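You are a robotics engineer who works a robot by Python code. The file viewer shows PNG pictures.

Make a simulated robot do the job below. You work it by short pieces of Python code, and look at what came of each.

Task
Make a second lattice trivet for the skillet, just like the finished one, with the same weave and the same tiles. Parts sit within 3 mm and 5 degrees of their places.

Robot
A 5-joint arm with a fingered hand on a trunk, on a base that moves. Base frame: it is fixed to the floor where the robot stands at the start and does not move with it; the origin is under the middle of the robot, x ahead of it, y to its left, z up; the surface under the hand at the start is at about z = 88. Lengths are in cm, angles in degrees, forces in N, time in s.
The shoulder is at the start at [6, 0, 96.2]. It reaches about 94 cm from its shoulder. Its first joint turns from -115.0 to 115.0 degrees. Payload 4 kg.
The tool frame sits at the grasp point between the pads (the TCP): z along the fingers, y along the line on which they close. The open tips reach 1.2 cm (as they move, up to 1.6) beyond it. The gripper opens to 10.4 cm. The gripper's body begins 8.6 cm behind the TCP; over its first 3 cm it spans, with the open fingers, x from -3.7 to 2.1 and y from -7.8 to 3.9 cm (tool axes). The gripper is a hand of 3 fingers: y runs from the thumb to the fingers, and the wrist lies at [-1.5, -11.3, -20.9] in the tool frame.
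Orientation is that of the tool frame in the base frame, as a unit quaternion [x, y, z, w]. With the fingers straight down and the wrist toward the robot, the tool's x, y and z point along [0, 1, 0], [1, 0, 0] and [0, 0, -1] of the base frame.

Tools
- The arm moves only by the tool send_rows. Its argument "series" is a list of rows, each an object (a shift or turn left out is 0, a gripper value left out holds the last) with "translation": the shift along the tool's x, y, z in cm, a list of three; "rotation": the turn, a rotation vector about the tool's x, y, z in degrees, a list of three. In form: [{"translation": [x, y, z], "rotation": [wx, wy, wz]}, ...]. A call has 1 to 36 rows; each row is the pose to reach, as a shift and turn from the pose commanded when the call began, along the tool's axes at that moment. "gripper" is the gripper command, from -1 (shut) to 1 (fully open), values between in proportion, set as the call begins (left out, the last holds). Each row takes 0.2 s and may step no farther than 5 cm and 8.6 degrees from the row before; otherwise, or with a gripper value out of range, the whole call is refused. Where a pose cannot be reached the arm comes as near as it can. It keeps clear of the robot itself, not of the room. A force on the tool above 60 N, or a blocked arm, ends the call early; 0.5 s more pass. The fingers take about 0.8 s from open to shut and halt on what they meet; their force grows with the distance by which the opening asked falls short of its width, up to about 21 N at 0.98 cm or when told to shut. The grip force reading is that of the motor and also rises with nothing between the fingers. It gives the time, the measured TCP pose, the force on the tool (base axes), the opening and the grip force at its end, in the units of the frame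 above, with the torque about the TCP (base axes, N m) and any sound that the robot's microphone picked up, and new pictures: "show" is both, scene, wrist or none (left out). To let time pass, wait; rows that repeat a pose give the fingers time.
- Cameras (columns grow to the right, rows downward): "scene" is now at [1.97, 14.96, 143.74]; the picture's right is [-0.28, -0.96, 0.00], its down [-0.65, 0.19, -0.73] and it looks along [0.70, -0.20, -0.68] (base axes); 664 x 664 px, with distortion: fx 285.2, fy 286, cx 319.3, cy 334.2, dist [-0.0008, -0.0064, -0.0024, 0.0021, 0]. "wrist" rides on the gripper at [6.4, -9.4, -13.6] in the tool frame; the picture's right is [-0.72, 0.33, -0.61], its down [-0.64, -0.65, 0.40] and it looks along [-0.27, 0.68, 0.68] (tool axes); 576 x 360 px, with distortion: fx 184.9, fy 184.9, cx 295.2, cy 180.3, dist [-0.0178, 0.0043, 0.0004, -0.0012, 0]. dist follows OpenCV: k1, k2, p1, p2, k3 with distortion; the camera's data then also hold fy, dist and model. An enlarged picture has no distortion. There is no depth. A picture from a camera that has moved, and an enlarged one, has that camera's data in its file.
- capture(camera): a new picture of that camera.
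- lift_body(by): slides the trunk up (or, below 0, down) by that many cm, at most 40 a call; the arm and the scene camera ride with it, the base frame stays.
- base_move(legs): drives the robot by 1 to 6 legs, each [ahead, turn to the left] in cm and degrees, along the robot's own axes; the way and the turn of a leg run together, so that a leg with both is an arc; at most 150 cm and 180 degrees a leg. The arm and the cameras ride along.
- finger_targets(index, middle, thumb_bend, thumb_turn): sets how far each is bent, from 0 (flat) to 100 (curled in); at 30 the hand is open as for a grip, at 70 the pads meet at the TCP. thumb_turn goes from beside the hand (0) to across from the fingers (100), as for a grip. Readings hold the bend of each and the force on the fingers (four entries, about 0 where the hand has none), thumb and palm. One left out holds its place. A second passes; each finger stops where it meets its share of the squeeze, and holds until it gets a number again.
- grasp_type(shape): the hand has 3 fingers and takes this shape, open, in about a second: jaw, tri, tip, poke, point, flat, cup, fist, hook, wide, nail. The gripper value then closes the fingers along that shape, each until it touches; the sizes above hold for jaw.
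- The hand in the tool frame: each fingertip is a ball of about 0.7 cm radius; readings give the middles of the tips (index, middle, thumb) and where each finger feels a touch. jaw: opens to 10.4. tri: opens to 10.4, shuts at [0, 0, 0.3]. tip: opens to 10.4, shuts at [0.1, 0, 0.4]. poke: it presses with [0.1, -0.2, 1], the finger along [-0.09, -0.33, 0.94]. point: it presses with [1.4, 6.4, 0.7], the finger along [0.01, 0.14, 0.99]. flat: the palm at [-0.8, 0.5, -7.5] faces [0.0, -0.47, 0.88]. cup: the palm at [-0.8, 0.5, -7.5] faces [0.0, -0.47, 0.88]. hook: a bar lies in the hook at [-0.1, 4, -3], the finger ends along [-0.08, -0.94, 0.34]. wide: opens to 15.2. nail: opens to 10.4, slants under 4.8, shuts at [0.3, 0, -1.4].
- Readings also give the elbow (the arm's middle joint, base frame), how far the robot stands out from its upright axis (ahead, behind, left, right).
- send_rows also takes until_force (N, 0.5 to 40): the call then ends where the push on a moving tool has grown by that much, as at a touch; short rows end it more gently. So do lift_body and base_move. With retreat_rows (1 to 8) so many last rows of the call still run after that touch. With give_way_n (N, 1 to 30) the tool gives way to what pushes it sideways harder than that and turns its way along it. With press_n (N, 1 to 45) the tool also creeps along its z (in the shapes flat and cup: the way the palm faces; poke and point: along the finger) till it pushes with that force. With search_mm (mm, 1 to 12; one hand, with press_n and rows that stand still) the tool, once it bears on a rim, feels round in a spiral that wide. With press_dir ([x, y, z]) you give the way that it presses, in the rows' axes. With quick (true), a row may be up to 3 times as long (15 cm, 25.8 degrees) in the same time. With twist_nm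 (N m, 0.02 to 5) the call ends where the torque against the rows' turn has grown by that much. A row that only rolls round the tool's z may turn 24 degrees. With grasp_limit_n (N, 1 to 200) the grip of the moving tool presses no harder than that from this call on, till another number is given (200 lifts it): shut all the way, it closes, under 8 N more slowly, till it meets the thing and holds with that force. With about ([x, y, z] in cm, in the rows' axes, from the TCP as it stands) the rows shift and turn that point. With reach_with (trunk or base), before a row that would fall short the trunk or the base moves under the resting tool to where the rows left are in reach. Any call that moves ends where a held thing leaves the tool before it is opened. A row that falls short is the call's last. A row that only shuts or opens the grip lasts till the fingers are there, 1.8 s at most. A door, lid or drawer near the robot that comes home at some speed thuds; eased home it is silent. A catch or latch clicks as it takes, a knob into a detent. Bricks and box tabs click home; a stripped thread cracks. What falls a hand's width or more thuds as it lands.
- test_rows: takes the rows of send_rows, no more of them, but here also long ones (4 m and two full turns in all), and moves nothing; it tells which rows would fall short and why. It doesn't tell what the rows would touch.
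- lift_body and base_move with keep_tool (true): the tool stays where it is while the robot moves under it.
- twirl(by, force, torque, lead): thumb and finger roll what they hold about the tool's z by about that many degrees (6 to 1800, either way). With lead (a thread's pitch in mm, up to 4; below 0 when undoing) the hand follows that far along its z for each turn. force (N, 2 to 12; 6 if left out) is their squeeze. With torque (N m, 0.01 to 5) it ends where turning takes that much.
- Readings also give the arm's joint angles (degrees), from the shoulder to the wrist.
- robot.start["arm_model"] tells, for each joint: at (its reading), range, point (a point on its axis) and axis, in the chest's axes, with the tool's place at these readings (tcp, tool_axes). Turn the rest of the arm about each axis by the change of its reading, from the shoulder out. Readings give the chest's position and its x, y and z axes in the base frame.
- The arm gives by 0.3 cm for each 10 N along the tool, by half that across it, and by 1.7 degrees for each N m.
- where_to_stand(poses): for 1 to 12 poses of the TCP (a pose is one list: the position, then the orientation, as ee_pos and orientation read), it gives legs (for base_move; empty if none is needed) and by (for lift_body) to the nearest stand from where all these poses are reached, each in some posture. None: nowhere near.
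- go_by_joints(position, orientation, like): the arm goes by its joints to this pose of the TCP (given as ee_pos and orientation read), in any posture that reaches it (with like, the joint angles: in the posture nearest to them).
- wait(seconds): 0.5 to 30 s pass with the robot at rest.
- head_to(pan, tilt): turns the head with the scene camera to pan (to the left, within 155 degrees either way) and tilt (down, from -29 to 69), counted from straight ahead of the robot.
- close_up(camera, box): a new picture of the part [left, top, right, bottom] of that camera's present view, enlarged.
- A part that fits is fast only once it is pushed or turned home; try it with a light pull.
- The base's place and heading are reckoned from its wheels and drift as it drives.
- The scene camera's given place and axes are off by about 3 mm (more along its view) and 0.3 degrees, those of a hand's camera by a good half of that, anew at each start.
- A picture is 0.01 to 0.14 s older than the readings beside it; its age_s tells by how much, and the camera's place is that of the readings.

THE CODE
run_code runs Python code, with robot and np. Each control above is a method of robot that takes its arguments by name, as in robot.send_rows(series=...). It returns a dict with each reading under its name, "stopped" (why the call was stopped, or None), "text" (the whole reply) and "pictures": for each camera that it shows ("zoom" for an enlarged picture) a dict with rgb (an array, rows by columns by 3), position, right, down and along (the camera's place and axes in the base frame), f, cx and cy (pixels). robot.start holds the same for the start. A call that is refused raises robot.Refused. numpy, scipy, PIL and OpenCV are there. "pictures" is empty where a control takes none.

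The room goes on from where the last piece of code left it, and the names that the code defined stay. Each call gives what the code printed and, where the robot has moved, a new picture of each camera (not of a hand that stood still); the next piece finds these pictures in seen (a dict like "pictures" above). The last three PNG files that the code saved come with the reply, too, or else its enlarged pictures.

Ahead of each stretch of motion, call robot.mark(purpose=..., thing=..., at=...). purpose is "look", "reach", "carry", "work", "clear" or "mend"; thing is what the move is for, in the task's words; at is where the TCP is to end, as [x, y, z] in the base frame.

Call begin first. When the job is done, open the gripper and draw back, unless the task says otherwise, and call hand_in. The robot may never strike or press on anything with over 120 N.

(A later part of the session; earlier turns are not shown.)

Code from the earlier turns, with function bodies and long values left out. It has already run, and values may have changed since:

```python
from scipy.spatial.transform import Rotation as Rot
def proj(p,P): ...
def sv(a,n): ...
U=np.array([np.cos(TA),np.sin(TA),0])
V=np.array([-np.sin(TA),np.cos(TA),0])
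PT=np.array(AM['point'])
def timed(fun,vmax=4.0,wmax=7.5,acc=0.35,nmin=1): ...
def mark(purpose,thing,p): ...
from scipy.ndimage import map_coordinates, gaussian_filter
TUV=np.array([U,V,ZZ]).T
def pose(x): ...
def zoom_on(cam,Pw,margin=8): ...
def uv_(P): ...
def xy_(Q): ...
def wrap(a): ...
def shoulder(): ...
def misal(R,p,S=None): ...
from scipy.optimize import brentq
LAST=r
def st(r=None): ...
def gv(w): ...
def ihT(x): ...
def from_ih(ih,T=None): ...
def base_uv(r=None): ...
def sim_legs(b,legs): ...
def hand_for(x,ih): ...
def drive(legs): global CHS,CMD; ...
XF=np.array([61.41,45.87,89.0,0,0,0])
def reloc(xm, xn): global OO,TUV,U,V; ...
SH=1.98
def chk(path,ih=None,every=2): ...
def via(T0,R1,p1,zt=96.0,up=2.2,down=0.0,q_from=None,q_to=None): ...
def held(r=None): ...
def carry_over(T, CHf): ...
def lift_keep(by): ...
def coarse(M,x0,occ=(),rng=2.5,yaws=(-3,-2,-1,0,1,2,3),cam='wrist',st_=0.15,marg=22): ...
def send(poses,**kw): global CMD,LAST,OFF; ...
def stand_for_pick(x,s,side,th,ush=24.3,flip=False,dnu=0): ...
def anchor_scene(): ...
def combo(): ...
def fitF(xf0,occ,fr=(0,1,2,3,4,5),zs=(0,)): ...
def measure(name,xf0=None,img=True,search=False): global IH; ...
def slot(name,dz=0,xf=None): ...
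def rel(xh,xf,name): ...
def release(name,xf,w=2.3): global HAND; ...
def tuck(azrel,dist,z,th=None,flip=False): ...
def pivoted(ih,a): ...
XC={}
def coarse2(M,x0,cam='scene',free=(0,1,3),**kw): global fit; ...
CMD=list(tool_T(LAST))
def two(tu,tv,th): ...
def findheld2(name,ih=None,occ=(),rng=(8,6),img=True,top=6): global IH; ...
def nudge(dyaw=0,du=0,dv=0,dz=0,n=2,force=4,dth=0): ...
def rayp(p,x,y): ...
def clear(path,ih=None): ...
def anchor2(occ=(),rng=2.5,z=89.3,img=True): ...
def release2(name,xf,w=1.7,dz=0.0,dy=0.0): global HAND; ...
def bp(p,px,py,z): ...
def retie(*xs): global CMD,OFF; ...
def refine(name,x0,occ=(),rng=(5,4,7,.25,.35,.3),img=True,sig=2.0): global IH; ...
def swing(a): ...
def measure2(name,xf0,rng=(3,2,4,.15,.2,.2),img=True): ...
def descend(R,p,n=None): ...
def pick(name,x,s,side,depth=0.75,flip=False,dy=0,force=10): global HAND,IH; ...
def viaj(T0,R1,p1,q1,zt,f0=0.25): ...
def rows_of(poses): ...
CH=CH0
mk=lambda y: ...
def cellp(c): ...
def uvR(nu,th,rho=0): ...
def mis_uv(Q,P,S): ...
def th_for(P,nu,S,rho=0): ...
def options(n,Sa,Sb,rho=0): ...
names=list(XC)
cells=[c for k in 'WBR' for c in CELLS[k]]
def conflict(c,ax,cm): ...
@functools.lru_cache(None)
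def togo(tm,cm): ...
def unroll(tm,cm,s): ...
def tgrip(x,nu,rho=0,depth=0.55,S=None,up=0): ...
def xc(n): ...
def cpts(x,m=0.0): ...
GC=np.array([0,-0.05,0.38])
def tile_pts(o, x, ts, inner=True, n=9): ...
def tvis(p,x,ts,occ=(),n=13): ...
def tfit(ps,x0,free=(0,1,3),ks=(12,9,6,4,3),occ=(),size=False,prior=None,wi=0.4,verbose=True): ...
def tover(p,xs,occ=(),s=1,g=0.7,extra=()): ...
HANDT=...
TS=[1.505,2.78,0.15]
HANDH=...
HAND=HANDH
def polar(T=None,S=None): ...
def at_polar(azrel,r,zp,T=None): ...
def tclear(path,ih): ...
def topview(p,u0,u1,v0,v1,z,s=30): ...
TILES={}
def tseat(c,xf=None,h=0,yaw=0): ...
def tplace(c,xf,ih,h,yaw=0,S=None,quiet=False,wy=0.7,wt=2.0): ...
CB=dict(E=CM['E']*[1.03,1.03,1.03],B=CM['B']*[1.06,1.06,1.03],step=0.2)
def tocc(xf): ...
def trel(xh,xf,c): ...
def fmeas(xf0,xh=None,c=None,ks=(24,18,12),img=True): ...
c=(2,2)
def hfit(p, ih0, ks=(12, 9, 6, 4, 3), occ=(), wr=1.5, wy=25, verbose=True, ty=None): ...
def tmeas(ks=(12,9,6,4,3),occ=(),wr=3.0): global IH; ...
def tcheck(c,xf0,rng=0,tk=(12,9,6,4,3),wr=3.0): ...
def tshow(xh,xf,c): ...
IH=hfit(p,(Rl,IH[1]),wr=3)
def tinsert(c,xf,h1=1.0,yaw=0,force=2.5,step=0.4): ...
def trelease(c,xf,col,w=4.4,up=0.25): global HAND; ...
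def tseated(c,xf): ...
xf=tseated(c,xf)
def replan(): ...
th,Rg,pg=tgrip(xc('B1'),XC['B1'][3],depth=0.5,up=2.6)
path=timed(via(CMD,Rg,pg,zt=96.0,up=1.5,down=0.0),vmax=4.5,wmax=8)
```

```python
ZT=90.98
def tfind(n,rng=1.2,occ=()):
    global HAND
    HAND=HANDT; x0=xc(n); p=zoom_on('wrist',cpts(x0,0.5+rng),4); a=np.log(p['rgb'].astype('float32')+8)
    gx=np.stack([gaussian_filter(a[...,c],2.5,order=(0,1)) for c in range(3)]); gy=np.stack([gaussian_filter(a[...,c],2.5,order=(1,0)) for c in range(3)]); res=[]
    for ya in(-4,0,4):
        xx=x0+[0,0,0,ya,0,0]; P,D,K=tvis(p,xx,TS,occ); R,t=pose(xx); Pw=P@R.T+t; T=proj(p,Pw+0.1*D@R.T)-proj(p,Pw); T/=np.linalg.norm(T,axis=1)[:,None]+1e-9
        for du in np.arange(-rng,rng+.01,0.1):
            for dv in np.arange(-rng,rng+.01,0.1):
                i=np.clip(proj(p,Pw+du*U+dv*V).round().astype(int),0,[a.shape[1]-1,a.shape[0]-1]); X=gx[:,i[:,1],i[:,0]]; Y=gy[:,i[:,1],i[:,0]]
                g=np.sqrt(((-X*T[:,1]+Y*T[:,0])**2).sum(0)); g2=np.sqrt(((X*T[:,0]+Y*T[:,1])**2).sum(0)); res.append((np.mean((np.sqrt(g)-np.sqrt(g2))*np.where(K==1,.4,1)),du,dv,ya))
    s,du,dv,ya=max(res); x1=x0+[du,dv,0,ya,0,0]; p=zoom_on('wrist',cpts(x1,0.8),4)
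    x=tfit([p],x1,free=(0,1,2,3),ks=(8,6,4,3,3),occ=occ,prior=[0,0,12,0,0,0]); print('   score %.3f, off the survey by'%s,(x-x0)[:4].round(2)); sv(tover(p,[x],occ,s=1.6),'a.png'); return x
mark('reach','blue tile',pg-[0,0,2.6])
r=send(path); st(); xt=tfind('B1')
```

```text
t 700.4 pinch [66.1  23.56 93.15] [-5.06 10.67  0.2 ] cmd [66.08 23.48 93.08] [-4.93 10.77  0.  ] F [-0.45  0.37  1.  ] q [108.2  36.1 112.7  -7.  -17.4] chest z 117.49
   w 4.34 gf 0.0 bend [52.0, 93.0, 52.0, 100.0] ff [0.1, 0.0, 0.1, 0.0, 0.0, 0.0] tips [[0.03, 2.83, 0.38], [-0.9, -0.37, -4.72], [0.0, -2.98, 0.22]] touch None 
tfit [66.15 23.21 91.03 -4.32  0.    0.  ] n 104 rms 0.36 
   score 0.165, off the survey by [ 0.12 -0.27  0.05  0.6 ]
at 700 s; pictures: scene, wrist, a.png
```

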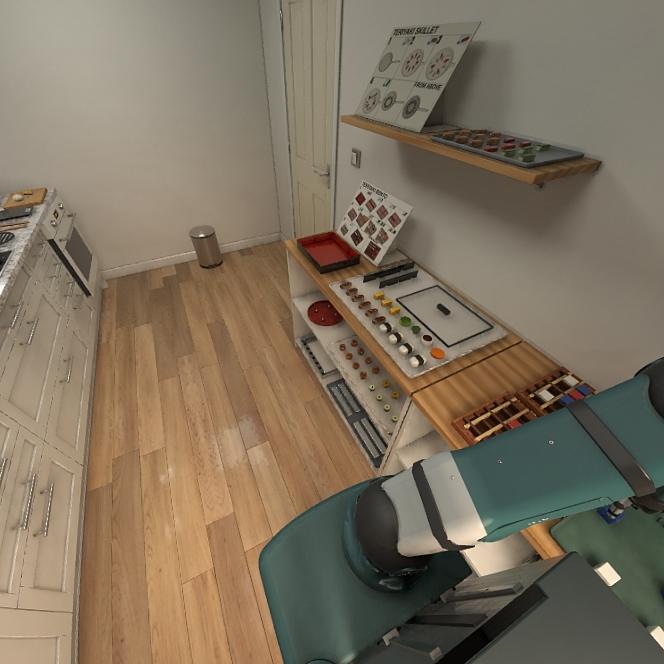

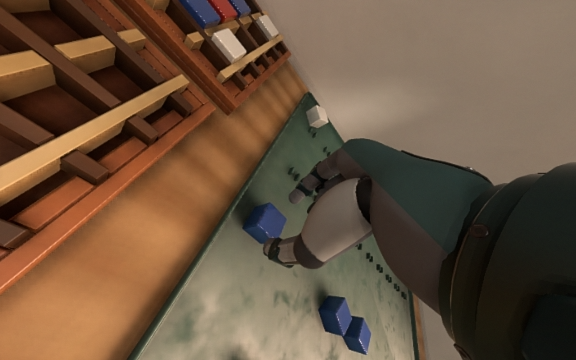

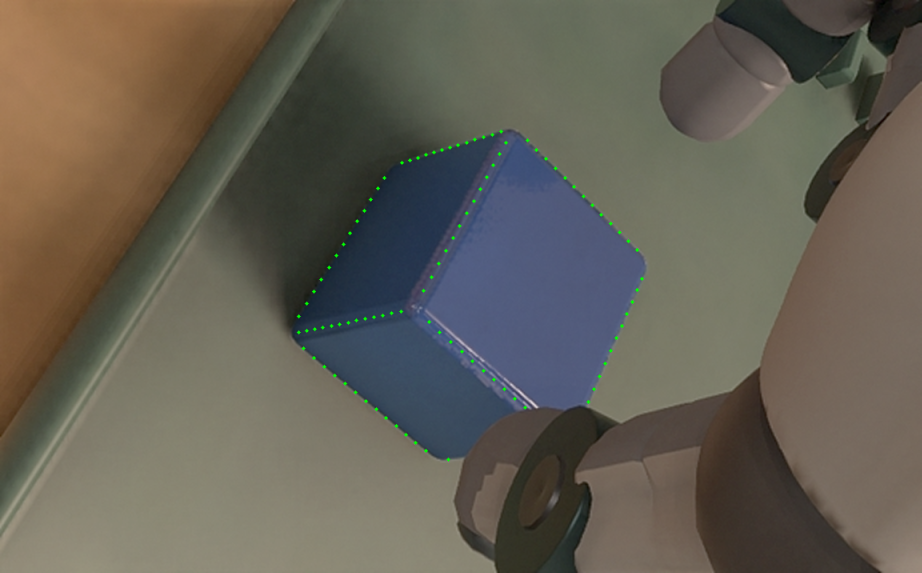

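```python
def tpick(xt,nu=None,depth=0.52,rho=0,force=6,occ=()):
    global IH,HAND
    nu=xt[3] if nu is None else nu
    th,Rg,pg=tgrip(xt,nu,rho=rho,depth=depth); print('theta %.1f'%th)
    r=send(descend(Rg,pg),until_force=3)
    if r['stopped'] or max(r['finger forces'])>1.0: st(); return False
    p=zoom_on('wrist',cpts(xt,0.8),4); x=tfit([p],xt,free=(0,1,2,3),ks=(14,9,6,4,3),occ=occ,prior=[0,0,12,0,0,0])
    o=pose(np.r_[x[:3],nu,0,0])[0].T@(CMD[1]+CMD[0]@GC-pose(x)[1]); print('pinch from the top centre (closing, across, up)',o.round(2))
    IH=ihT(np.r_[x[:3],nu+(x[3]-nu+45)%90-45,0,0])
    if abs(o[0])>0.45 or abs(o[1])>0.4 or abs(o[2]+depth)>0.2: sv(tover(p,[x],s=1.6),'a.png'); return False
    return tclose(force,occ)
def tclose(force=6,occ=()):
    global HAND
    r=send([CMD],gripper=-1,grasp_limit_n=force); st(); HAND=HANDH
    xh,p=tmeas(ks=(18,14,9,6,4,3),occ=occ,wr=1.5); print(xh); sv(tover(p,[xh],s=1.6),'a.png'); t=r.get('touch')
    return bool(t and t[0] and t[2] and 2.8<t[0][1]-t[2][1]<3.4)
print(tpick(xt))
```

```text
theta 11.4
tfit [66.14 23.24 90.93 -4.07  0.    0.  ] n 100 rms 0.44 
pinch from the top centre (closing, across, up) [ 0.02 -0.03 -0.42]
t 703.6 pinch [66.25 23.29 90.65] [-4.55 11.24 -0.2 ] cmd [66.2  23.21 90.54] [-4.32 11.38  0.  ] F [ 0.1  -0.03 -0.07] q [108.3  39.7 111.9 -10.3 -18.3] chest z 117.49
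   w 2.93 gf 6.5 bend [61.0, 96.0, 57.0, 100.0] ff [4.3, 0.1, 0.0, 0.0, 4.3, 0.0] tips [[0.02, 1.94, 0.37], [-0.91, -0.29, -5.3], [-0.01, -2.32, 0.22]] touch [[0.15, 1.37, 0.39], None, [-0.01, -1.67, 0.25]] 
in hand [ 0.   -0.18 -0.05] turned [ 0.6 -0.2  0.1] tips off centre -0.01 rms 0.34 n 85
[66.03 23.31 90.94 -4.25  0.55 -0.19]
True
at 704 s; pictures: scene, wrist, a.png
```

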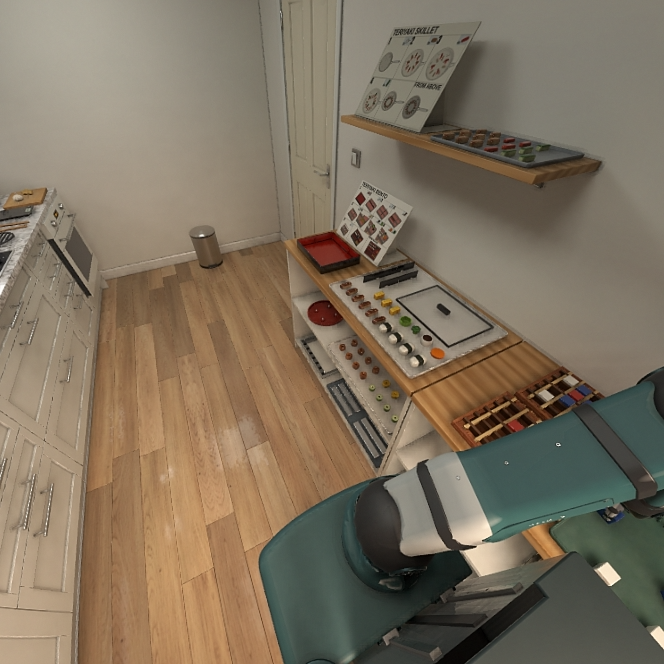

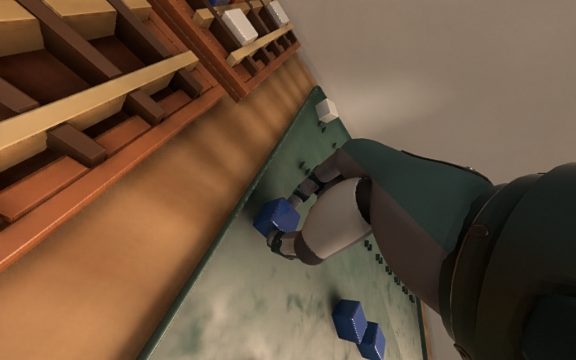

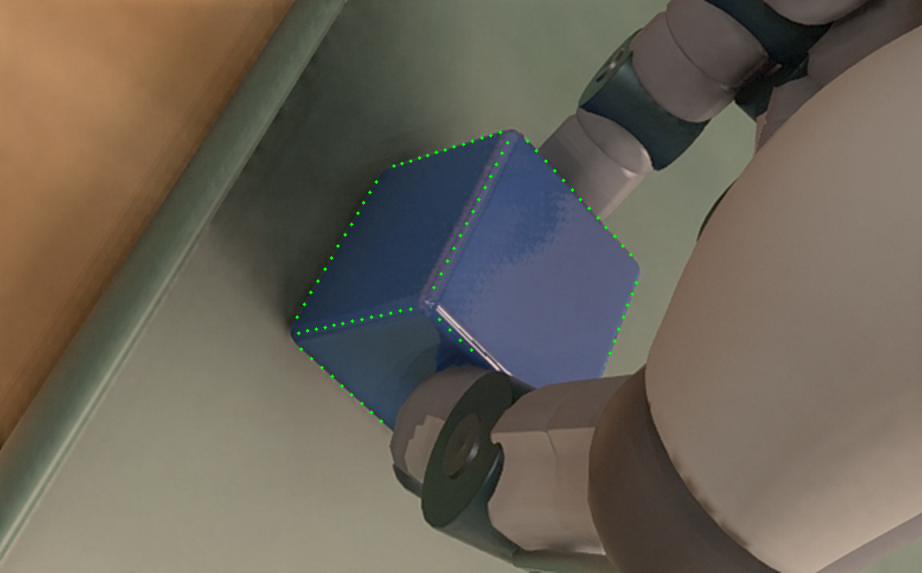

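```python
def hdir(): h=np.radians(base_uv()[2]); return np.cos(h)*U+np.sin(h)*V
def tcarry_plan(c,yaw=0,h=4.2,d=None,zt=96.5,mis=0):
    Rp,pp=hand_for(tseat(c,XF,0,yaw),IH); S=shoulder()
    if d is None: d=brentq(lambda d: wrap(misal(Rp,pp,S+d*hdir()))-mis,-60,60)
    Rp,pp=tplace(c,XF,IH,h,yaw,S=S+d*hdir()); pn=pp-d*hdir()
    path=timed(via(CMD,Rp,pn,zt=max(zt,pn[2]),up=2.0),vmax=4.5,wmax=8); print('drive %.1f to shoulder'%d,uv_(S+d*hdir()).round(1)); chk(path); print(tclear(path,IH).round(1)); return d,path,pp
c=(-6,-2); d,path,pp=tcarry_plan(c)
```

```text
misfit 0.00 -> yaw, pitch, roll [0. 0. 0.] hand [-0.1 11.2 -0.5]
drive 13.1 to shoulder [ 12.9  54.4 117.5]
0 [66.2 23.3 91.6] [-4. 11.  0.] low 90.5(0) [108.  39. 112.  -9. -18.] e0.00 
2 [64.5 24.7 96.5] [-4. 11. -0.] low 95.4(0) [107.  30. 117.  -5. -18.] e0.00 
4 [57.9 29.4 96.5] [-1. 11. -0.] low 95.4(0) [105.  22. 132. -13. -18.] e0.00 
6 [55.4 30.8 95.9] [-0. 11. -1.] low 94.8(0) [104.  20. 137. -17. -18.] e0.00 
rows 7 worst ik 0.00
[89.  91.2 93.8 93.8 93.8 93.7 93.3]
at 704 s; pictures: none, as the robot has not moved
```

```python
def tcarry(c,col,d,path,pp):
    global IH
    mark('carry',col+' tile',pp-[0,0,3.2]); r=send(path)
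    t=r.get('touch')
    if r['stopped'] or not(t and t[0] and t[2]): st(); return None
    if abs(d)>0.01:
        r=drive([[round(d,2),0]]); retie()
    st(); return tcheck(c,XF,rng=1.5 if abs(d)>0.01 else 0.7,tk=(18,14,9,6,4,3),wr=1.5)
xh,xf,b=tcarry(c,'blue',d,path,pp)
```

```text
drive None 706.6 [26.62, 44.14, 70.0] [12.81 48.66 89.16] 
t 706.6 pinch [55.7  43.78 95.71] [-0.34 11.23 -0.78] cmd [55.59 43.88 95.68] [-0.33 11.18 -0.71] F [-0.25  0.12 -0.1 ] q [103.7  20.2 137.5 -16.8 -17.9] chest z 117.53
   w 2.86 gf 6.0 bend [60.0, 100.0, 58.0, 100.0] ff [4.7, 0.0, 0.1, 0.0, 4.6, 0.2] tips [[-0.02, 1.88, 0.41], [-0.9, -0.25, -5.89], [0.01, -2.25, 0.18]] touch [[0.02, 1.35, 0.38], None, [-0.03, -1.58, 0.37]] 
in hand [ 0.04 -0.21 -0.08] turned [-0.1 -0.5 -0.2] tips off centre 0.02 rms 0.64 n 85
coarse 0.0255 0.03 -0.14 0
fit [61.42 45.75 89.09  0.18  0.    0.  ] n 3113 rms 0.60
fit [61.42 45.73 89.1   0.17 -0.18 -0.02] n 4551 rms 0.97
tile bottom vs seat (du,dv,h) [-0.02  0.26  4.23] yaw -0.2 top leans to u -0.0, to v 0.5
at 707 s; pictures: scene, wrist, a.png
```

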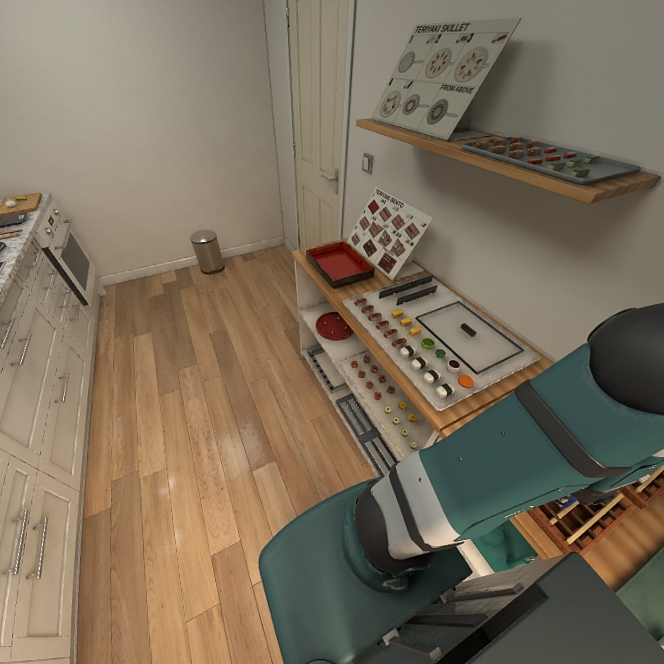

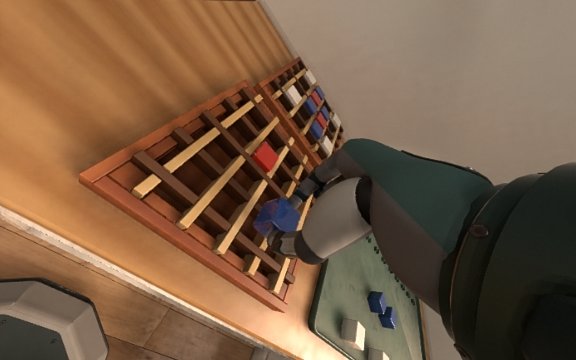

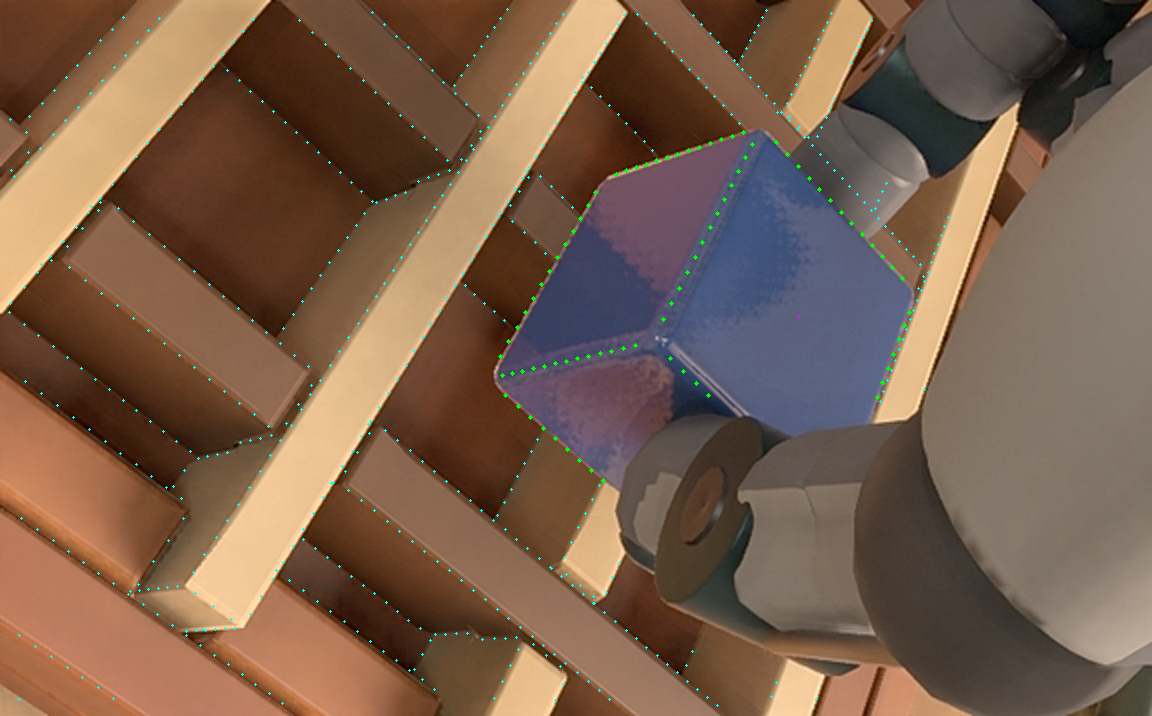

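```python
def tip_h(nb=False):
    # tile height at which the fingertips would meet the strips (or a neighbouring tile)
    tp=np.array(LAST['fingertips'])[[0,2]]; low=((tp@CMD[0].T)[:,2]).min()+CMD[1][2]-0.98; top=pose(from_ih(IH))[1][2]
    return (top-low)-TS[1]+(TS[1]-0.1 if nb else SH)
def tdown(c,xf,yaw=0,nb=False,tol=0.13):
    Rp,pp=tplace(c,xf,IH,2.3,yaw); r=send(descend(Rp,pp),until_force=3)
    xh,xf,b=tcheck(c,xf); print('tips meet at h %.2f'%tip_h(nb))
    if r['stopped'] or max(abs(b[0]),abs(b[1]))>0.3: st(); return xh,xf,b,False
    r=tinsert(c,xf,tip_h(nb)+0.15,yaw); xh,xf,b=tcheck(c,xf,wr=1.0); return xh,xf,b,b[2]<1.75
xh,xf,b,ok=tdown(c,xf); print(ok)
```

```text
misfit 1.63 -> yaw, pitch, roll [-0.1  0.2 -0.8] hand [-0.2 11.4 -0.5]
in hand [ 0.05 -0.21 -0.12] turned [ 0.2 -0.2 -0.1] tips off centre 0.03 rms 0.43 n 85
fit [61.31 45.93 89.1   0.37  0.07 -0.38] n 3250 rms 0.98
tile bottom vs seat (du,dv,h) [ 0.07 -0.19  2.3 ] yaw -0.2 top leans to u 0.2, to v 0.6
tips meet at h 0.67
misfit 1.03 -> yaw, pitch, roll [-0.   0.1 -0.5] hand [-0.1 11.3 -0.5]
t 709.4 pinch [55.73 43.52 92.1 ] [-0.52 11.1  -0.61] cmd [55.55 43.79 92.27] [-0.1  11.29 -0.54] F [-0.94 -0.33 -1.3 ] q [103.8  26.7 136.9 -22.6 -17.9] chest z 117.55
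   w 2.86 gf 6.1 bend [60.0, 100.0, 58.0, 100.0] ff [4.2, 0.0, 0.0, 0.1, 4.1, 0.1] tips [[-0.02, 1.88, 0.41], [-0.9, -0.25, -5.89], [-0.01, -2.27, 0.37]] touch [[0.03, 1.36, 0.43], None, [-0.04, -1.67, 0.26]] 
in hand [ 0.06 -0.21 -0.11] turned [ 0.5 -0.3  0.3] tips off centre 0.03 rms 0.56 n 55
fit [61.39 45.96 89.18  0.44 -0.03 -0.32] n 3624 rms 1.00
tile bottom vs seat (du,dv,h) [-0.1  -0.03  0.74] yaw -0.5 top leans to u 0.7, to v 0.9
True
at 709 s; pictures: scene, wrist, a.png
```

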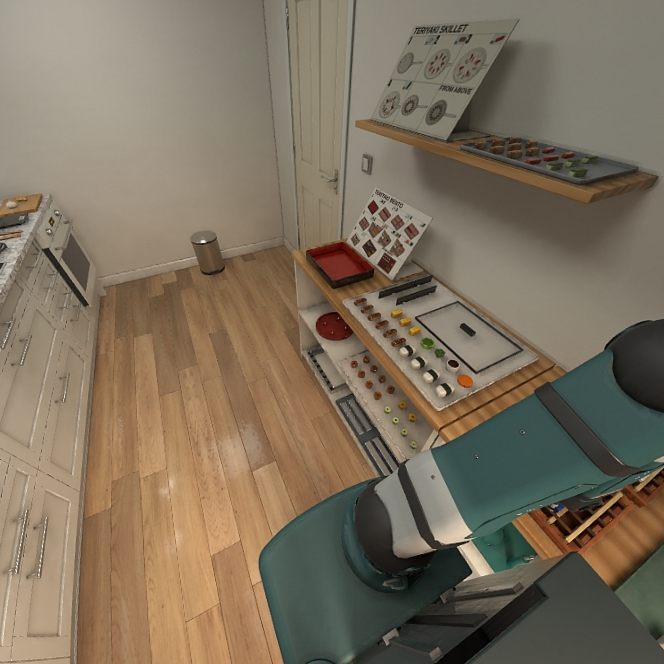

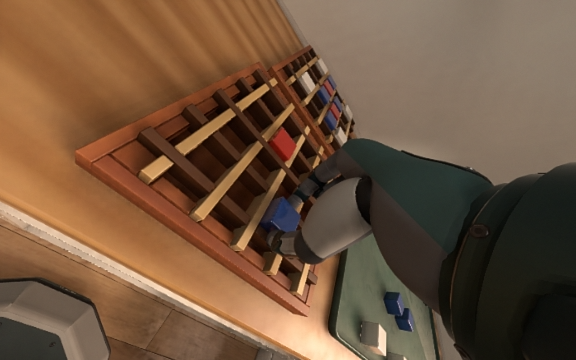

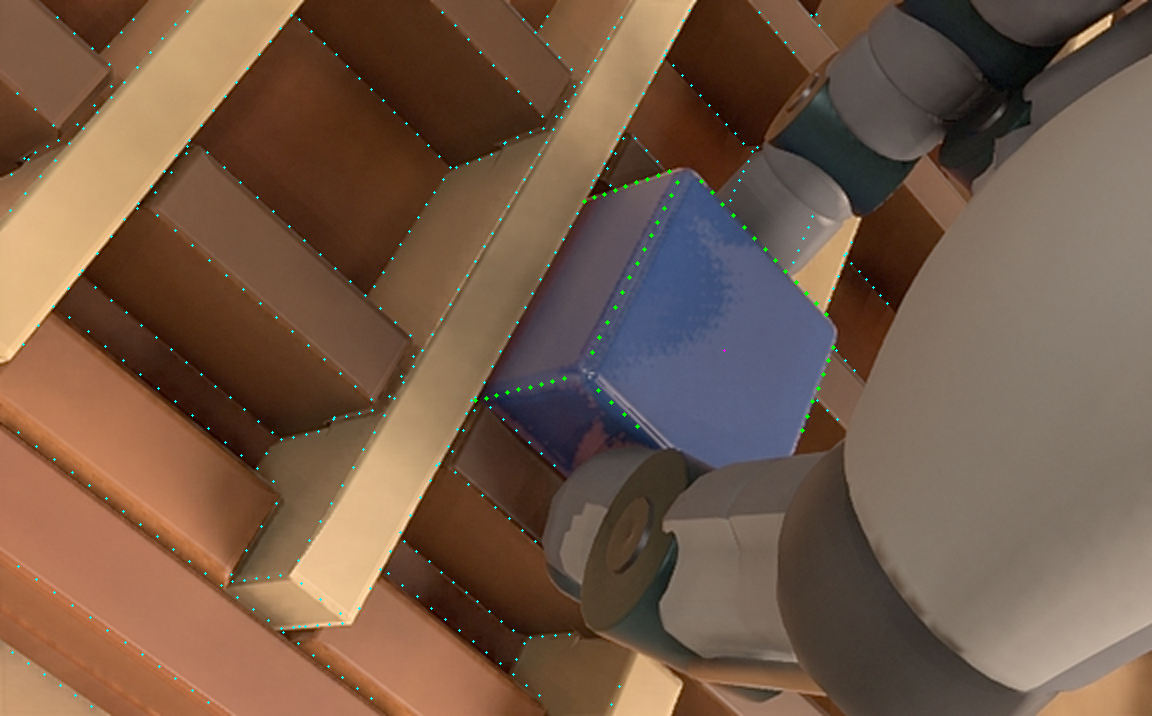

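```python
xf=trelease(c,xf,'blue',w=4.5,up=0.3); TILES[c]='B1'; reloc(xf,XF); XF[2]=xf[2]; print(base_uv(),uv_(shoulder())); replan()
def treach_plan(n,vs=None,k=0,up=2.6,zt=96.0,rho=0):
    S=shoulder(); d=0 if vs is None else (vs-uv_(S)[1])/(hdir()@V)
    if abs(d)>0.01: up=4.4
    th,Rg,pg=tgrip(xc(n),XC[n][3]+90*k,rho=rho,depth=0.5,up=up,S=S+d*hdir()); pn=pg-d*hdir()
    path=timed(via(CMD,Rg,pn,zt=max(zt,pn[2]),up=1.5),vmax=4.5,wmax=8); print('theta %.1f drive %.1f to shoulder'%(th,d),uv_(S+d*hdir()).round(1)); chk(path); return d,path,pg-[0,0,up]
d,path,pg=treach_plan('B3',8)
```

```text
t 710.3 pinch [55.61 43.59 92.52] [-0.51 11.16 -0.7 ] cmd [55.55 43.79 92.57] [-0.1  11.29 -0.54] F [ 0.26 -0.44  0.  ] q [103.8  26.  137.2 -22.2 -17.9] chest z 117.55
   w 4.15 gf 0.0 bend [53.0, 98.0, 55.0, 100.0] ff [0.0, 0.0, 0.0, 0.0, 0.0, 0.0] tips [[0.03, 2.79, 0.42], [-0.82, -0.26, -5.34], [-0.01, -3.01, 0.3]] touch None 
fit [61.42 45.92 89.14  0.45  0.   -0.26] n 3671 rms 1.00
tfit [55.09 43.89 92.28 -2.11  0.   -0.26] n 61 rms 2.49 
tile bottom vs seat (du,dv,h) [-0.35 -0.    0.35] yaw -2.6 top leans to u 0.0, to v -0.0
[12.86 48.8  88.71] [ 13.    54.8  117.56]
B3 (2, -2) pick at [12.  8.] place at [12. 26.] [-25.9, 0.0, -12.0, -1.4, 36.0, 41.0, -11.0, 17.0] 
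B4 (-2, 2) pick at [12. 26.] place at [12.  0.] [20.0, 90.0, 35.9, 6.4, 59.0, 51.0, -18.0, 46.0] 
W3 (6, -6) pick at [12.  0.] place at [12. 10.] [-5.9, 0.0, -20.3, -1.1, 30.0, 48.0, 19.0, 26.0] 
B2 (6, 2) pick at [12. 10.] place at [12. 10.] [-38.4, 0.0, -27.8, 0.4, 34.0, 51.0, -7.0, 31.0] NB
R2 (-2, -2) pick at [12. 10.] place at [12. 44.] [-3.8, 0.0, 1.4, -0.1, 67.0, 36.0, -6.0, -2.0] NB
W1 (6, 6) pick at [12. 44.] place at [12. 18.] [-46.6, 0.0, -24.4, 0.2, 67.0, 50.0, -18.0, 29.0] 
W2 (-6, 6) pick at [12. 18.] place at [12. 18.] [-44.3, 0.0, -28.4, -3.2, 54.0, 39.0, -12.0, 35.0] 
W4 (-6, -6) pick at [12. 18.] place at [12. 48.] [-6.0, 0.0, 8.3, 0.8, 30.0, 32.0, -17.0, -12.0] 
theta -12.1 drive -46.8 to shoulder [ 11.9   8.  117.6]
0 [55.5 43.9 93.6] [-1. 11. -1.] low 92.5(0) [104.  25. 137. -21. -18.] e0.00 
2 [57.  44.9 96. ] [-6.  6. -2.] low 94.8(1) [103.  21. 135. -16.  -9.] e0.00 
4 [60.  46.9 96. ] [-18.  -5.  -2.] low 94.8(1) [101.  24. 131. -14.   7.] e0.00 
6 [61.9 48.3 95.7] [-25. -11.  -0.] low 94.5(0) [ 99.  26. 129. -13.  18.] e0.00 
7 [62.1 48.4 95.3] [-26. -12.  -0.] low 94.1(0) [ 99.  27. 128. -14.  20.] e0.00 
rows 8 worst ik 0.00
at 710 s; pictures: scene, wrist, a.png
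```

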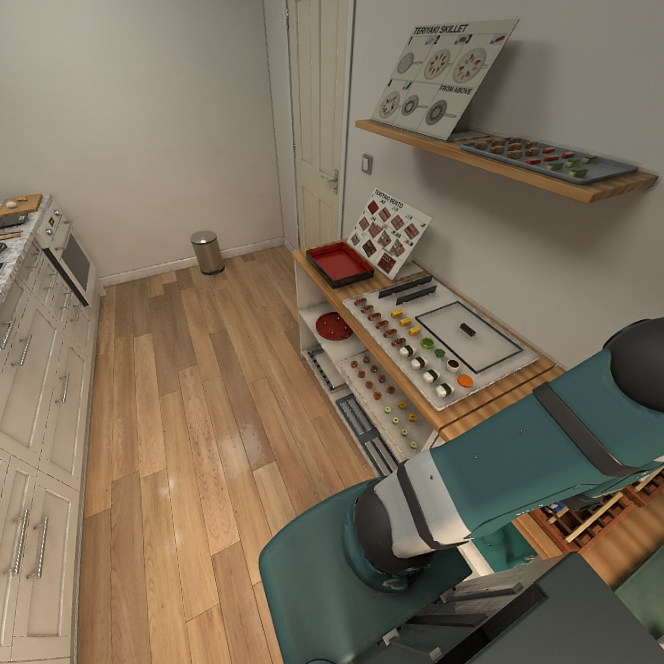

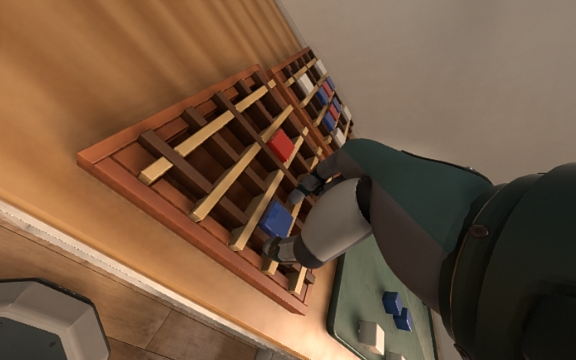

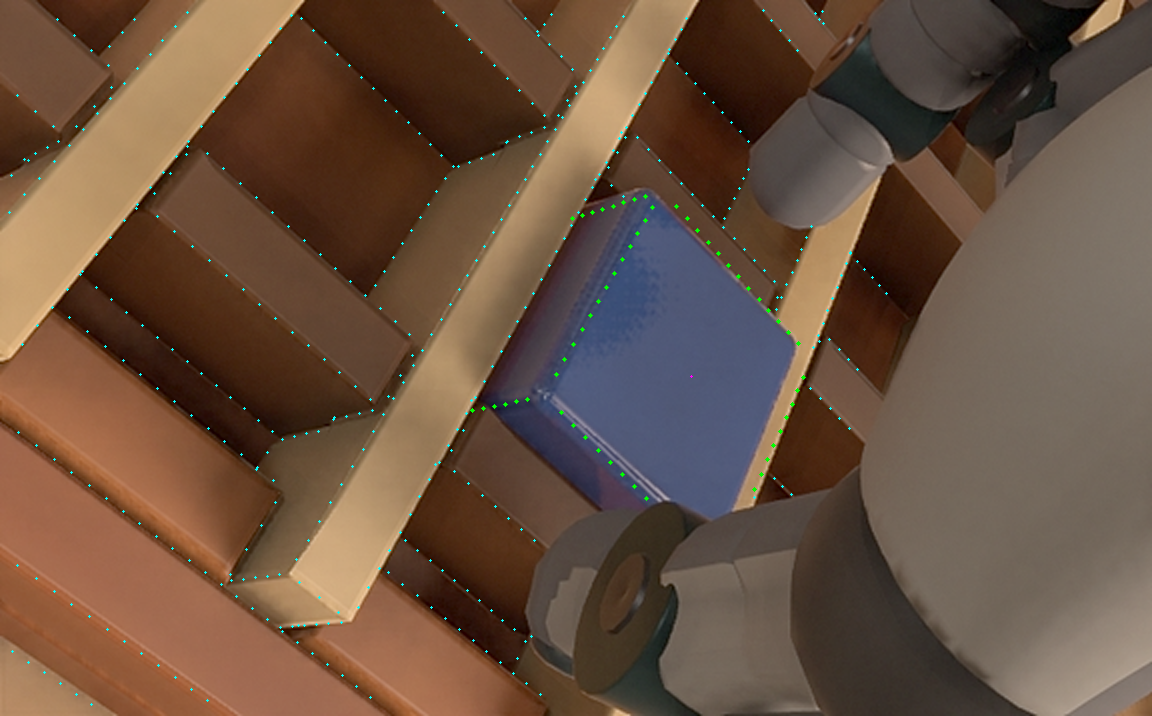

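```python
def tseated(c,xf,refit=True,show=True):
    if refit: xf,pz=fmeas(xf,tseat(c,xf),ks=(14,10,8))
    x0=tseat(c,xf); oc=[(combo(),xf)]+[(CB,tseat(k,xf)) for k in TILES if k!=c]
    p=zoom_on('wrist',cpts(x0,0.9),4); a=np.log(p['rgb'].astype('float32')+8)
    gx=np.stack([gaussian_filter(a[...,k],1.5,order=(0,1)) for k in range(3)]); gy=np.stack([gaussian_filter(a[...,k],1.5,order=(1,0)) for k in range(3)]); res=[]
    P,D,K=tvis(p,x0,TS,oc); m=(P[:,2]>-0.4); P,D,K=P[m],D[m],K[m]
    for ya in(-2,0,2):
        R,t=pose(x0+[0,0,0,ya,0,0]); Pw=P@R.T+t; T=proj(p,Pw+0.1*D@R.T)-proj(p,Pw); T/=np.linalg.norm(T,axis=1)[:,None]+1e-9
        for h in np.arange(-0.2,1.6,0.04):
            for du in(-.1,-.05,0,.05,.1):
                for dv in(-.1,-.05,0,.05,.1):
                    i=np.clip(proj(p,Pw+du*U+dv*V+[0,0,h]).round().astype(int),0,[a.shape[1]-1,a.shape[0]-1]); X=gx[:,i[:,1],i[:,0]]; Y=gy[:,i[:,1],i[:,0]]
                    g=np.sqrt(((-X*T[:,1]+Y*T[:,0])**2).sum(0)); g2=np.sqrt(((X*T[:,0]+Y*T[:,1])**2).sum(0)); res.append((np.mean(np.sqrt(np.minimum(g,.08))-np.sqrt(np.minimum(g2,.08))),du,dv,h,ya))
    s,du,dv,h,ya=max(res); x=tfit([p],x0+[du,dv,h,ya,0,0],free=(0,1,2,3),ks=(3,3),occ=oc,prior=[50,50,0,.5,0,0]); trel(x,xf,c)
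    if show: tshow(x,xf,c)
    return xf
xf=tseated(c,XF)
```

```text
fit [61.41 45.87 89.14  0.    0.   -0.27] n 3702 rms 0.99
tfit [55.32 43.82 91.93 -0.32  0.   -0.27] n 60 rms 0.57 
tile bottom vs seat (du,dv,h) [-0.09 -0.07  0.  ] yaw -0.3 top leans to u 0.0, to v -0.0
at 710 s; pictures: a.png
```

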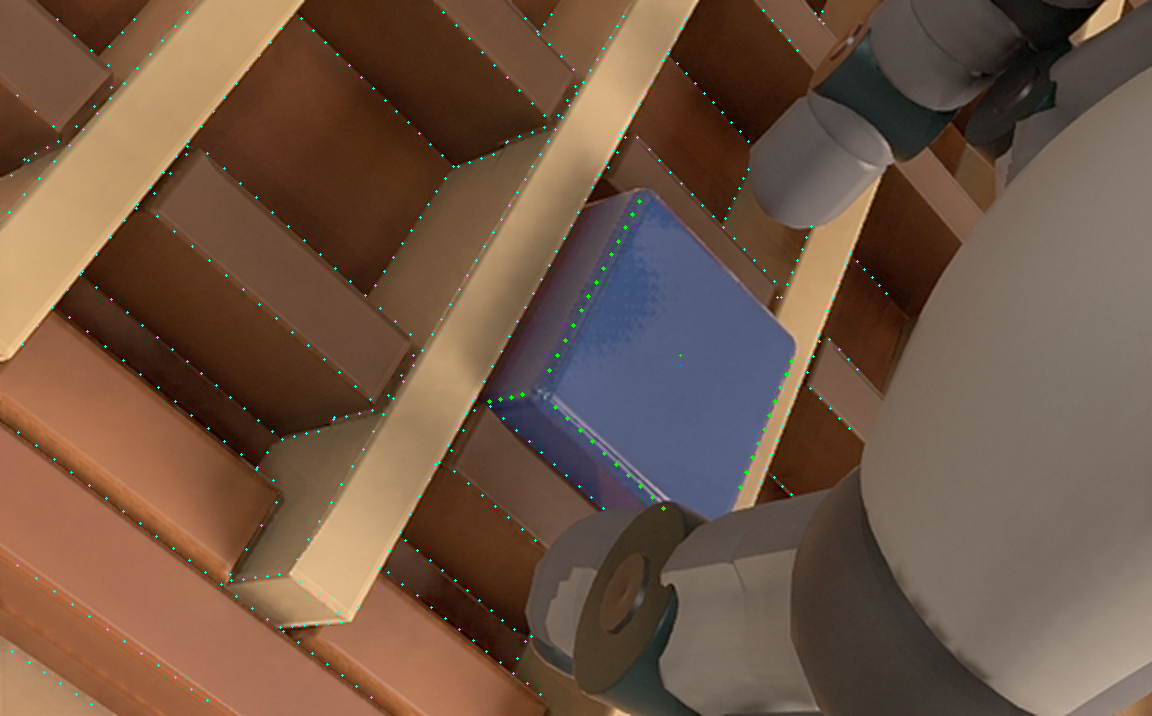

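```python
def future(leg):
    b=sim_legs(base_uv(),[leg])[-1]; A=TUV@Rot.from_euler('z',b[2],degrees=True).as_matrix(); CHf=(A,xy_([b[0],b[1],CH[1][2]])); return CHf,A@PT[1]+CHf[1]
def treach_plan(n,vs=None,k=0,up=2.6,zt=96.0,rho=0,turn=0):
    d=0 if vs is None else brentq(lambda d:uv_(future([d,turn])[1])[1]-vs,-80,80); CHf,S=future([d,turn])
    if abs(d)>0.01: up=4.4
    th,Rg,pg=tgrip(xc(n),XC[n][3]+90*k,rho=rho,depth=0.5,up=up,S=S); Rn,pn=carry_over((Rg,pg),CHf)
    path=timed(via(CMD,Rn,pn,zt=max(zt,pn[2]),up=1.5),vmax=4.5,wmax=8); print('theta %.1f drive %.1f to shoulder'%(th,d),uv_(S).round(1)); chk(path,every=3); return [round(d,2),turn],path,pg-[0,0,up]
def treach(n,col,leg,path,pg,occ=()):
    mark('reach',col+' tile',pg); r=send(path)
    if r['stopped']: st(); return None
    if abs(leg[0])>0.01: r=drive([leg]); retie()
    st(); return tfind(n,rng=2.0 if abs(leg[0])>0.01 else 1.0,occ=occ)
leg,path,pg=treach_plan('B3',8,turn=1.3)
xt=treach('B3','blue',leg,path,pg,occ=[(CB,xc('B2'))])
```

```text
theta -12.0 drive -46.8 to shoulder [ 12.3   8.  117.6]
0 [55.5 43.9 93.6] [-1. 11. -1.] low 92.5(0) [104.  25. 137. -21. -18.] e0.00 
3 [58.2 45.5 96. ] [-13.   1.  -2.] low 94.8(1) [102.  22. 134. -15.  -1.] e0.00 
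6 [61.4 47.2 95.7] [-26. -11.  -0.] low 94.5(0) [101.  26. 129. -14.  18.] e0.00 
7 [61.6 47.3 95.3] [-27. -12.  -0.] low 94.1(0) [100.  27. 129. -14.  19.] e0.00 
rows 8 worst ik 0.00
drive None 715.1 [11.61, 0.89, 71.5] [12.75  3.09 90.05] 
t 715.1 pinch [61.7   2.63 94.82] [-25.75 -11.77   0.16] cmd [61.54  2.62 94.87] [-25.88 -11.79   0.17] F [-0.19 -0.7   1.1 ] q [100.7  26.9 128.7 -14.   19.2] chest z 117.6
   w 4.41 gf 0.0 bend [52.0, 93.0, 53.0, 100.0] ff [0.0, 0.1, 0.0, 0.1, 0.1, 0.1] tips [[-0.08, 2.86, 0.41], [-0.84, -0.46, -4.79], [-0.01, -3.01, 0.3]] touch None 
tfit [ 61.06   1.79  91.1  -26.87   0.     0.  ] n 78 rms 0.57 
   score 0.138, off the survey by [-0.    0.08  0.12 -0.93]
at 715 s; pictures: scene, wrist, a.png
```

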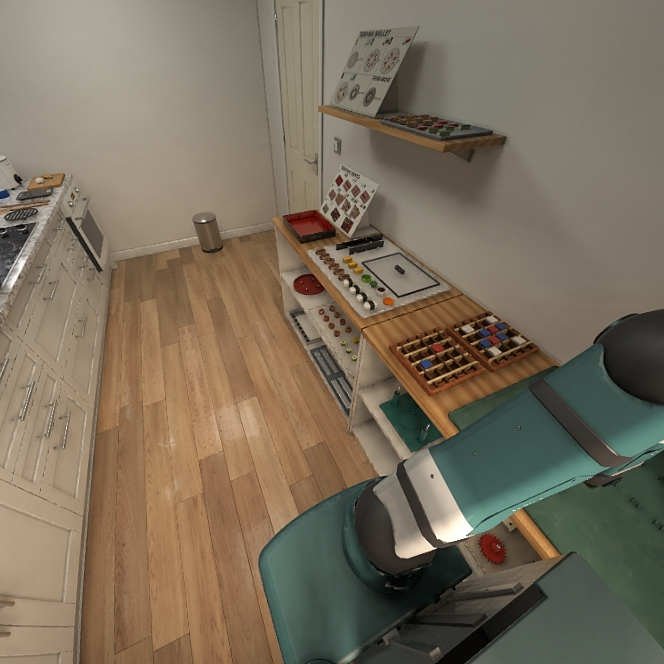

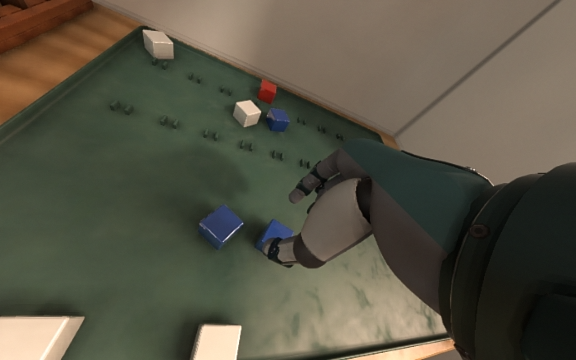

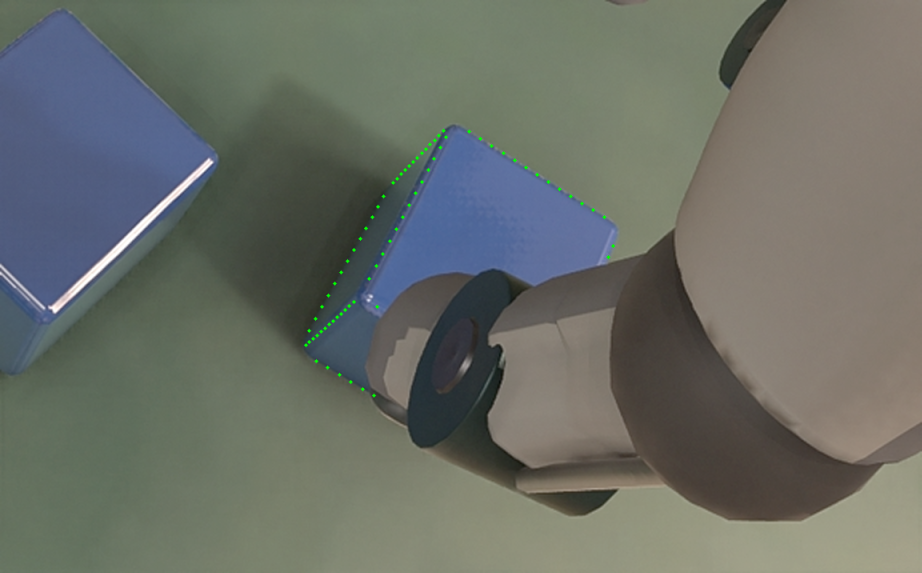

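```python
print(tpick(xt,depth=0.65,occ=[(CB,xc('B2'))]))
c=(2,-2); d,path,pp=tcarry_plan(c)
```

```text
theta -11.8
tfit [ 61.17   1.78  91.06 -27.61   0.     0.  ] n 91 rms 1.00 
pinch from the top centre (closing, across, up) [-0.1  -0.04 -0.61]
t 719.0 pinch [61.2   1.78 90.33] [-26.89 -11.94   0.09] cmd [61.11  1.77 90.48] [-26.87 -11.77   0.  ] F [ 0.15  0.14 -0.02] q [101.7  34.  128.3 -20.8  19.2] chest z 117.6
   w 2.63 gf 6.0 bend [60.0, 96.0, 59.0, 100.0] ff [6.0, 0.1, 0.1, 0.0, 6.0, 0.1] tips [[-0.02, 1.91, 0.43], [-0.86, -0.37, -5.21], [0.06, -2.24, 0.25]] touch [[0.02, 1.55, 0.37], None, [0.0, -1.67, 0.32]] 
in hand [ 0.2  -0.16 -0.32] turned [-0.1 -0.3 -0.3] tips off centre -0.01 rms 0.46 n 82
[ 60.99   1.89  91.17 -27.3   -0.12  -0.26]
True
misfit 0.00 -> yaw, pitch, roll [0. 0. 0.] hand [  0.4 -12.    0.1]
drive 17.5 to shoulder [ 12.7  26.5 117.6]
0 [61.1  1.7 91.5] [-27. -12.   0.] low 90.4(0) [102.  33. 129. -20.  19.] e0.00 
2 [61.8  3.8 96.1] [-24. -12.   0.] low 95.0(0) [ 99.  26. 129. -13.  19.] e0.00 
4 [63.7 11.9 96.5] [-15. -12.   0.] low 95.4(0) [ 90.  27. 125. -11.  19.] e0.00 
6 [64.2 20.3 96.5] [ -6. -12.   0.] low 95.4(0) [ 81.  28. 122.  -9.  19.] e0.00 
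8 [63.7 25.7 96.1] [ -0. -12.   0.] low 95.0(0) [ 75.  30. 120.  -9.  20.] e0.00 
9 [63.6 26.3 95.8] [  0. -12.   0.] low 94.6(0) [ 74.  30. 120.  -9.  20.] e0.00 
rows 10 worst ik 0.00
[89.1 91.2 93.8 94.1 94.1 94.1 94.1 94.  93.8 93.4]
at 719 s; pictures: scene, wrist, a.png
```

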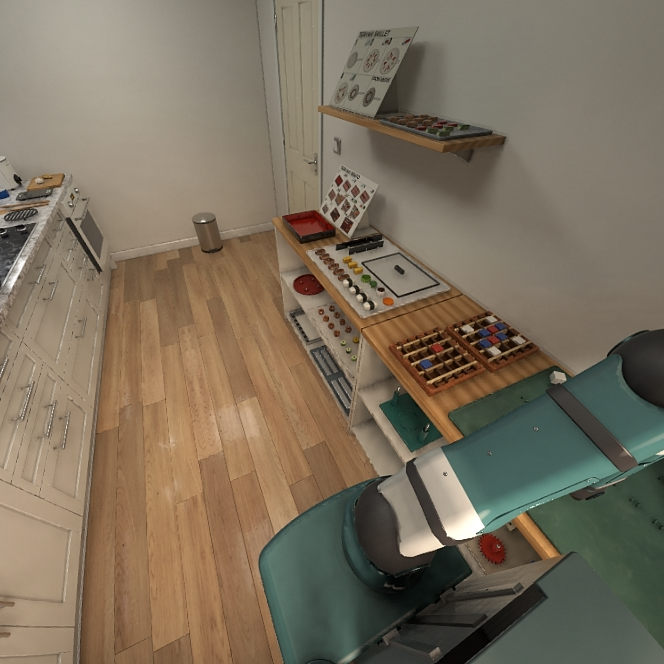

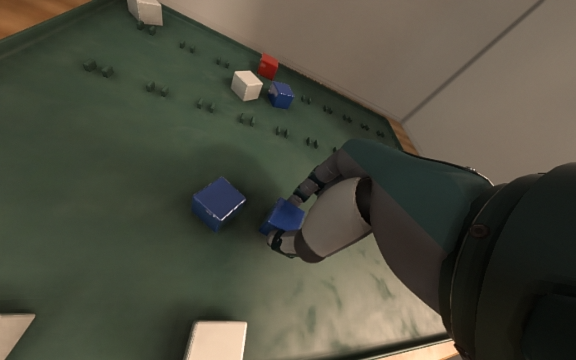

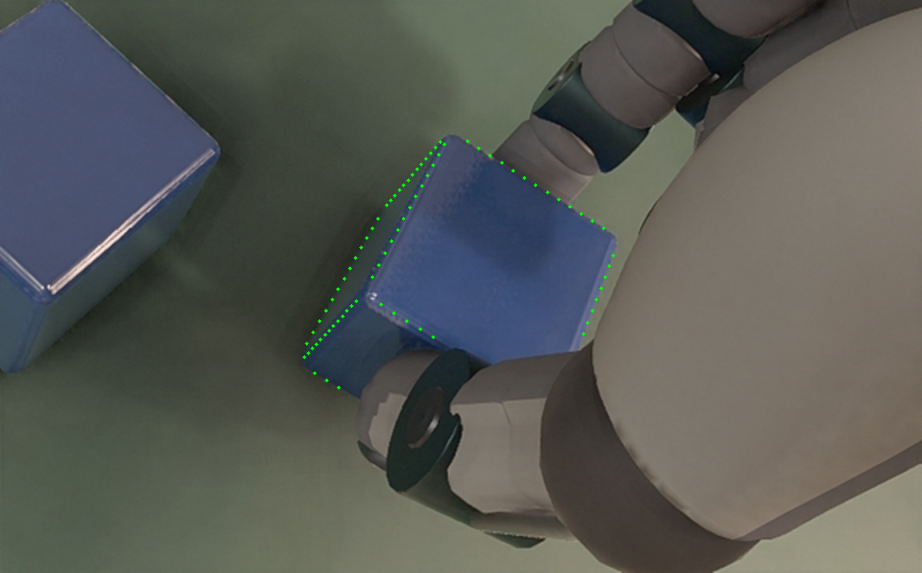

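```python
xh,xf,b=tcarry(c,'blue',d,path,pp)
```

```text
drive None 723.2 [17.45, 16.91, 71.9] [12.73 20.59 90.38] 
t 723.2 pinch [63.55 44.03 95.4 ] [  0.62 -12.14   0.12] cmd [63.52 44.13 95.52] [  0.64 -12.08   0.05] F [-0.19 -0.06 -1.3 ] q [ 74.2  30.4 119.9  -8.9  19.6] chest z 117.58
   w 2.67 gf 6.0 bend [60.0, 100.0, 59.0, 100.0] ff [5.7, 0.0, 0.0, 0.0, 5.8, 0.1] tips [[-0.02, 1.91, 0.43], [-0.77, -0.4, -5.87], [0.06, -2.24, 0.25]] touch [[0.01, 1.46, 0.45], None, [0.04, -1.66, 0.35]] 
in hand [ 0.23 -0.24 -0.41] turned [-0.  -0.1  0.2] tips off centre 0.07 rms 0.54 n 81
coarse 0.0291 0.54 0.03 0
fit [61.92 45.87 89.2  -0.36  0.    0.  ] n 2911 rms 0.70
fit [61.92 45.86 89.2  -0.41 -0.19 -0.23] n 4376 rms 0.93
tile bottom vs seat (du,dv,h) [-0.61  0.32  4.31] yaw 0.4 top leans to u 0.1, to v -0.2
at 723 s; pictures: scene, wrist, a.png
```

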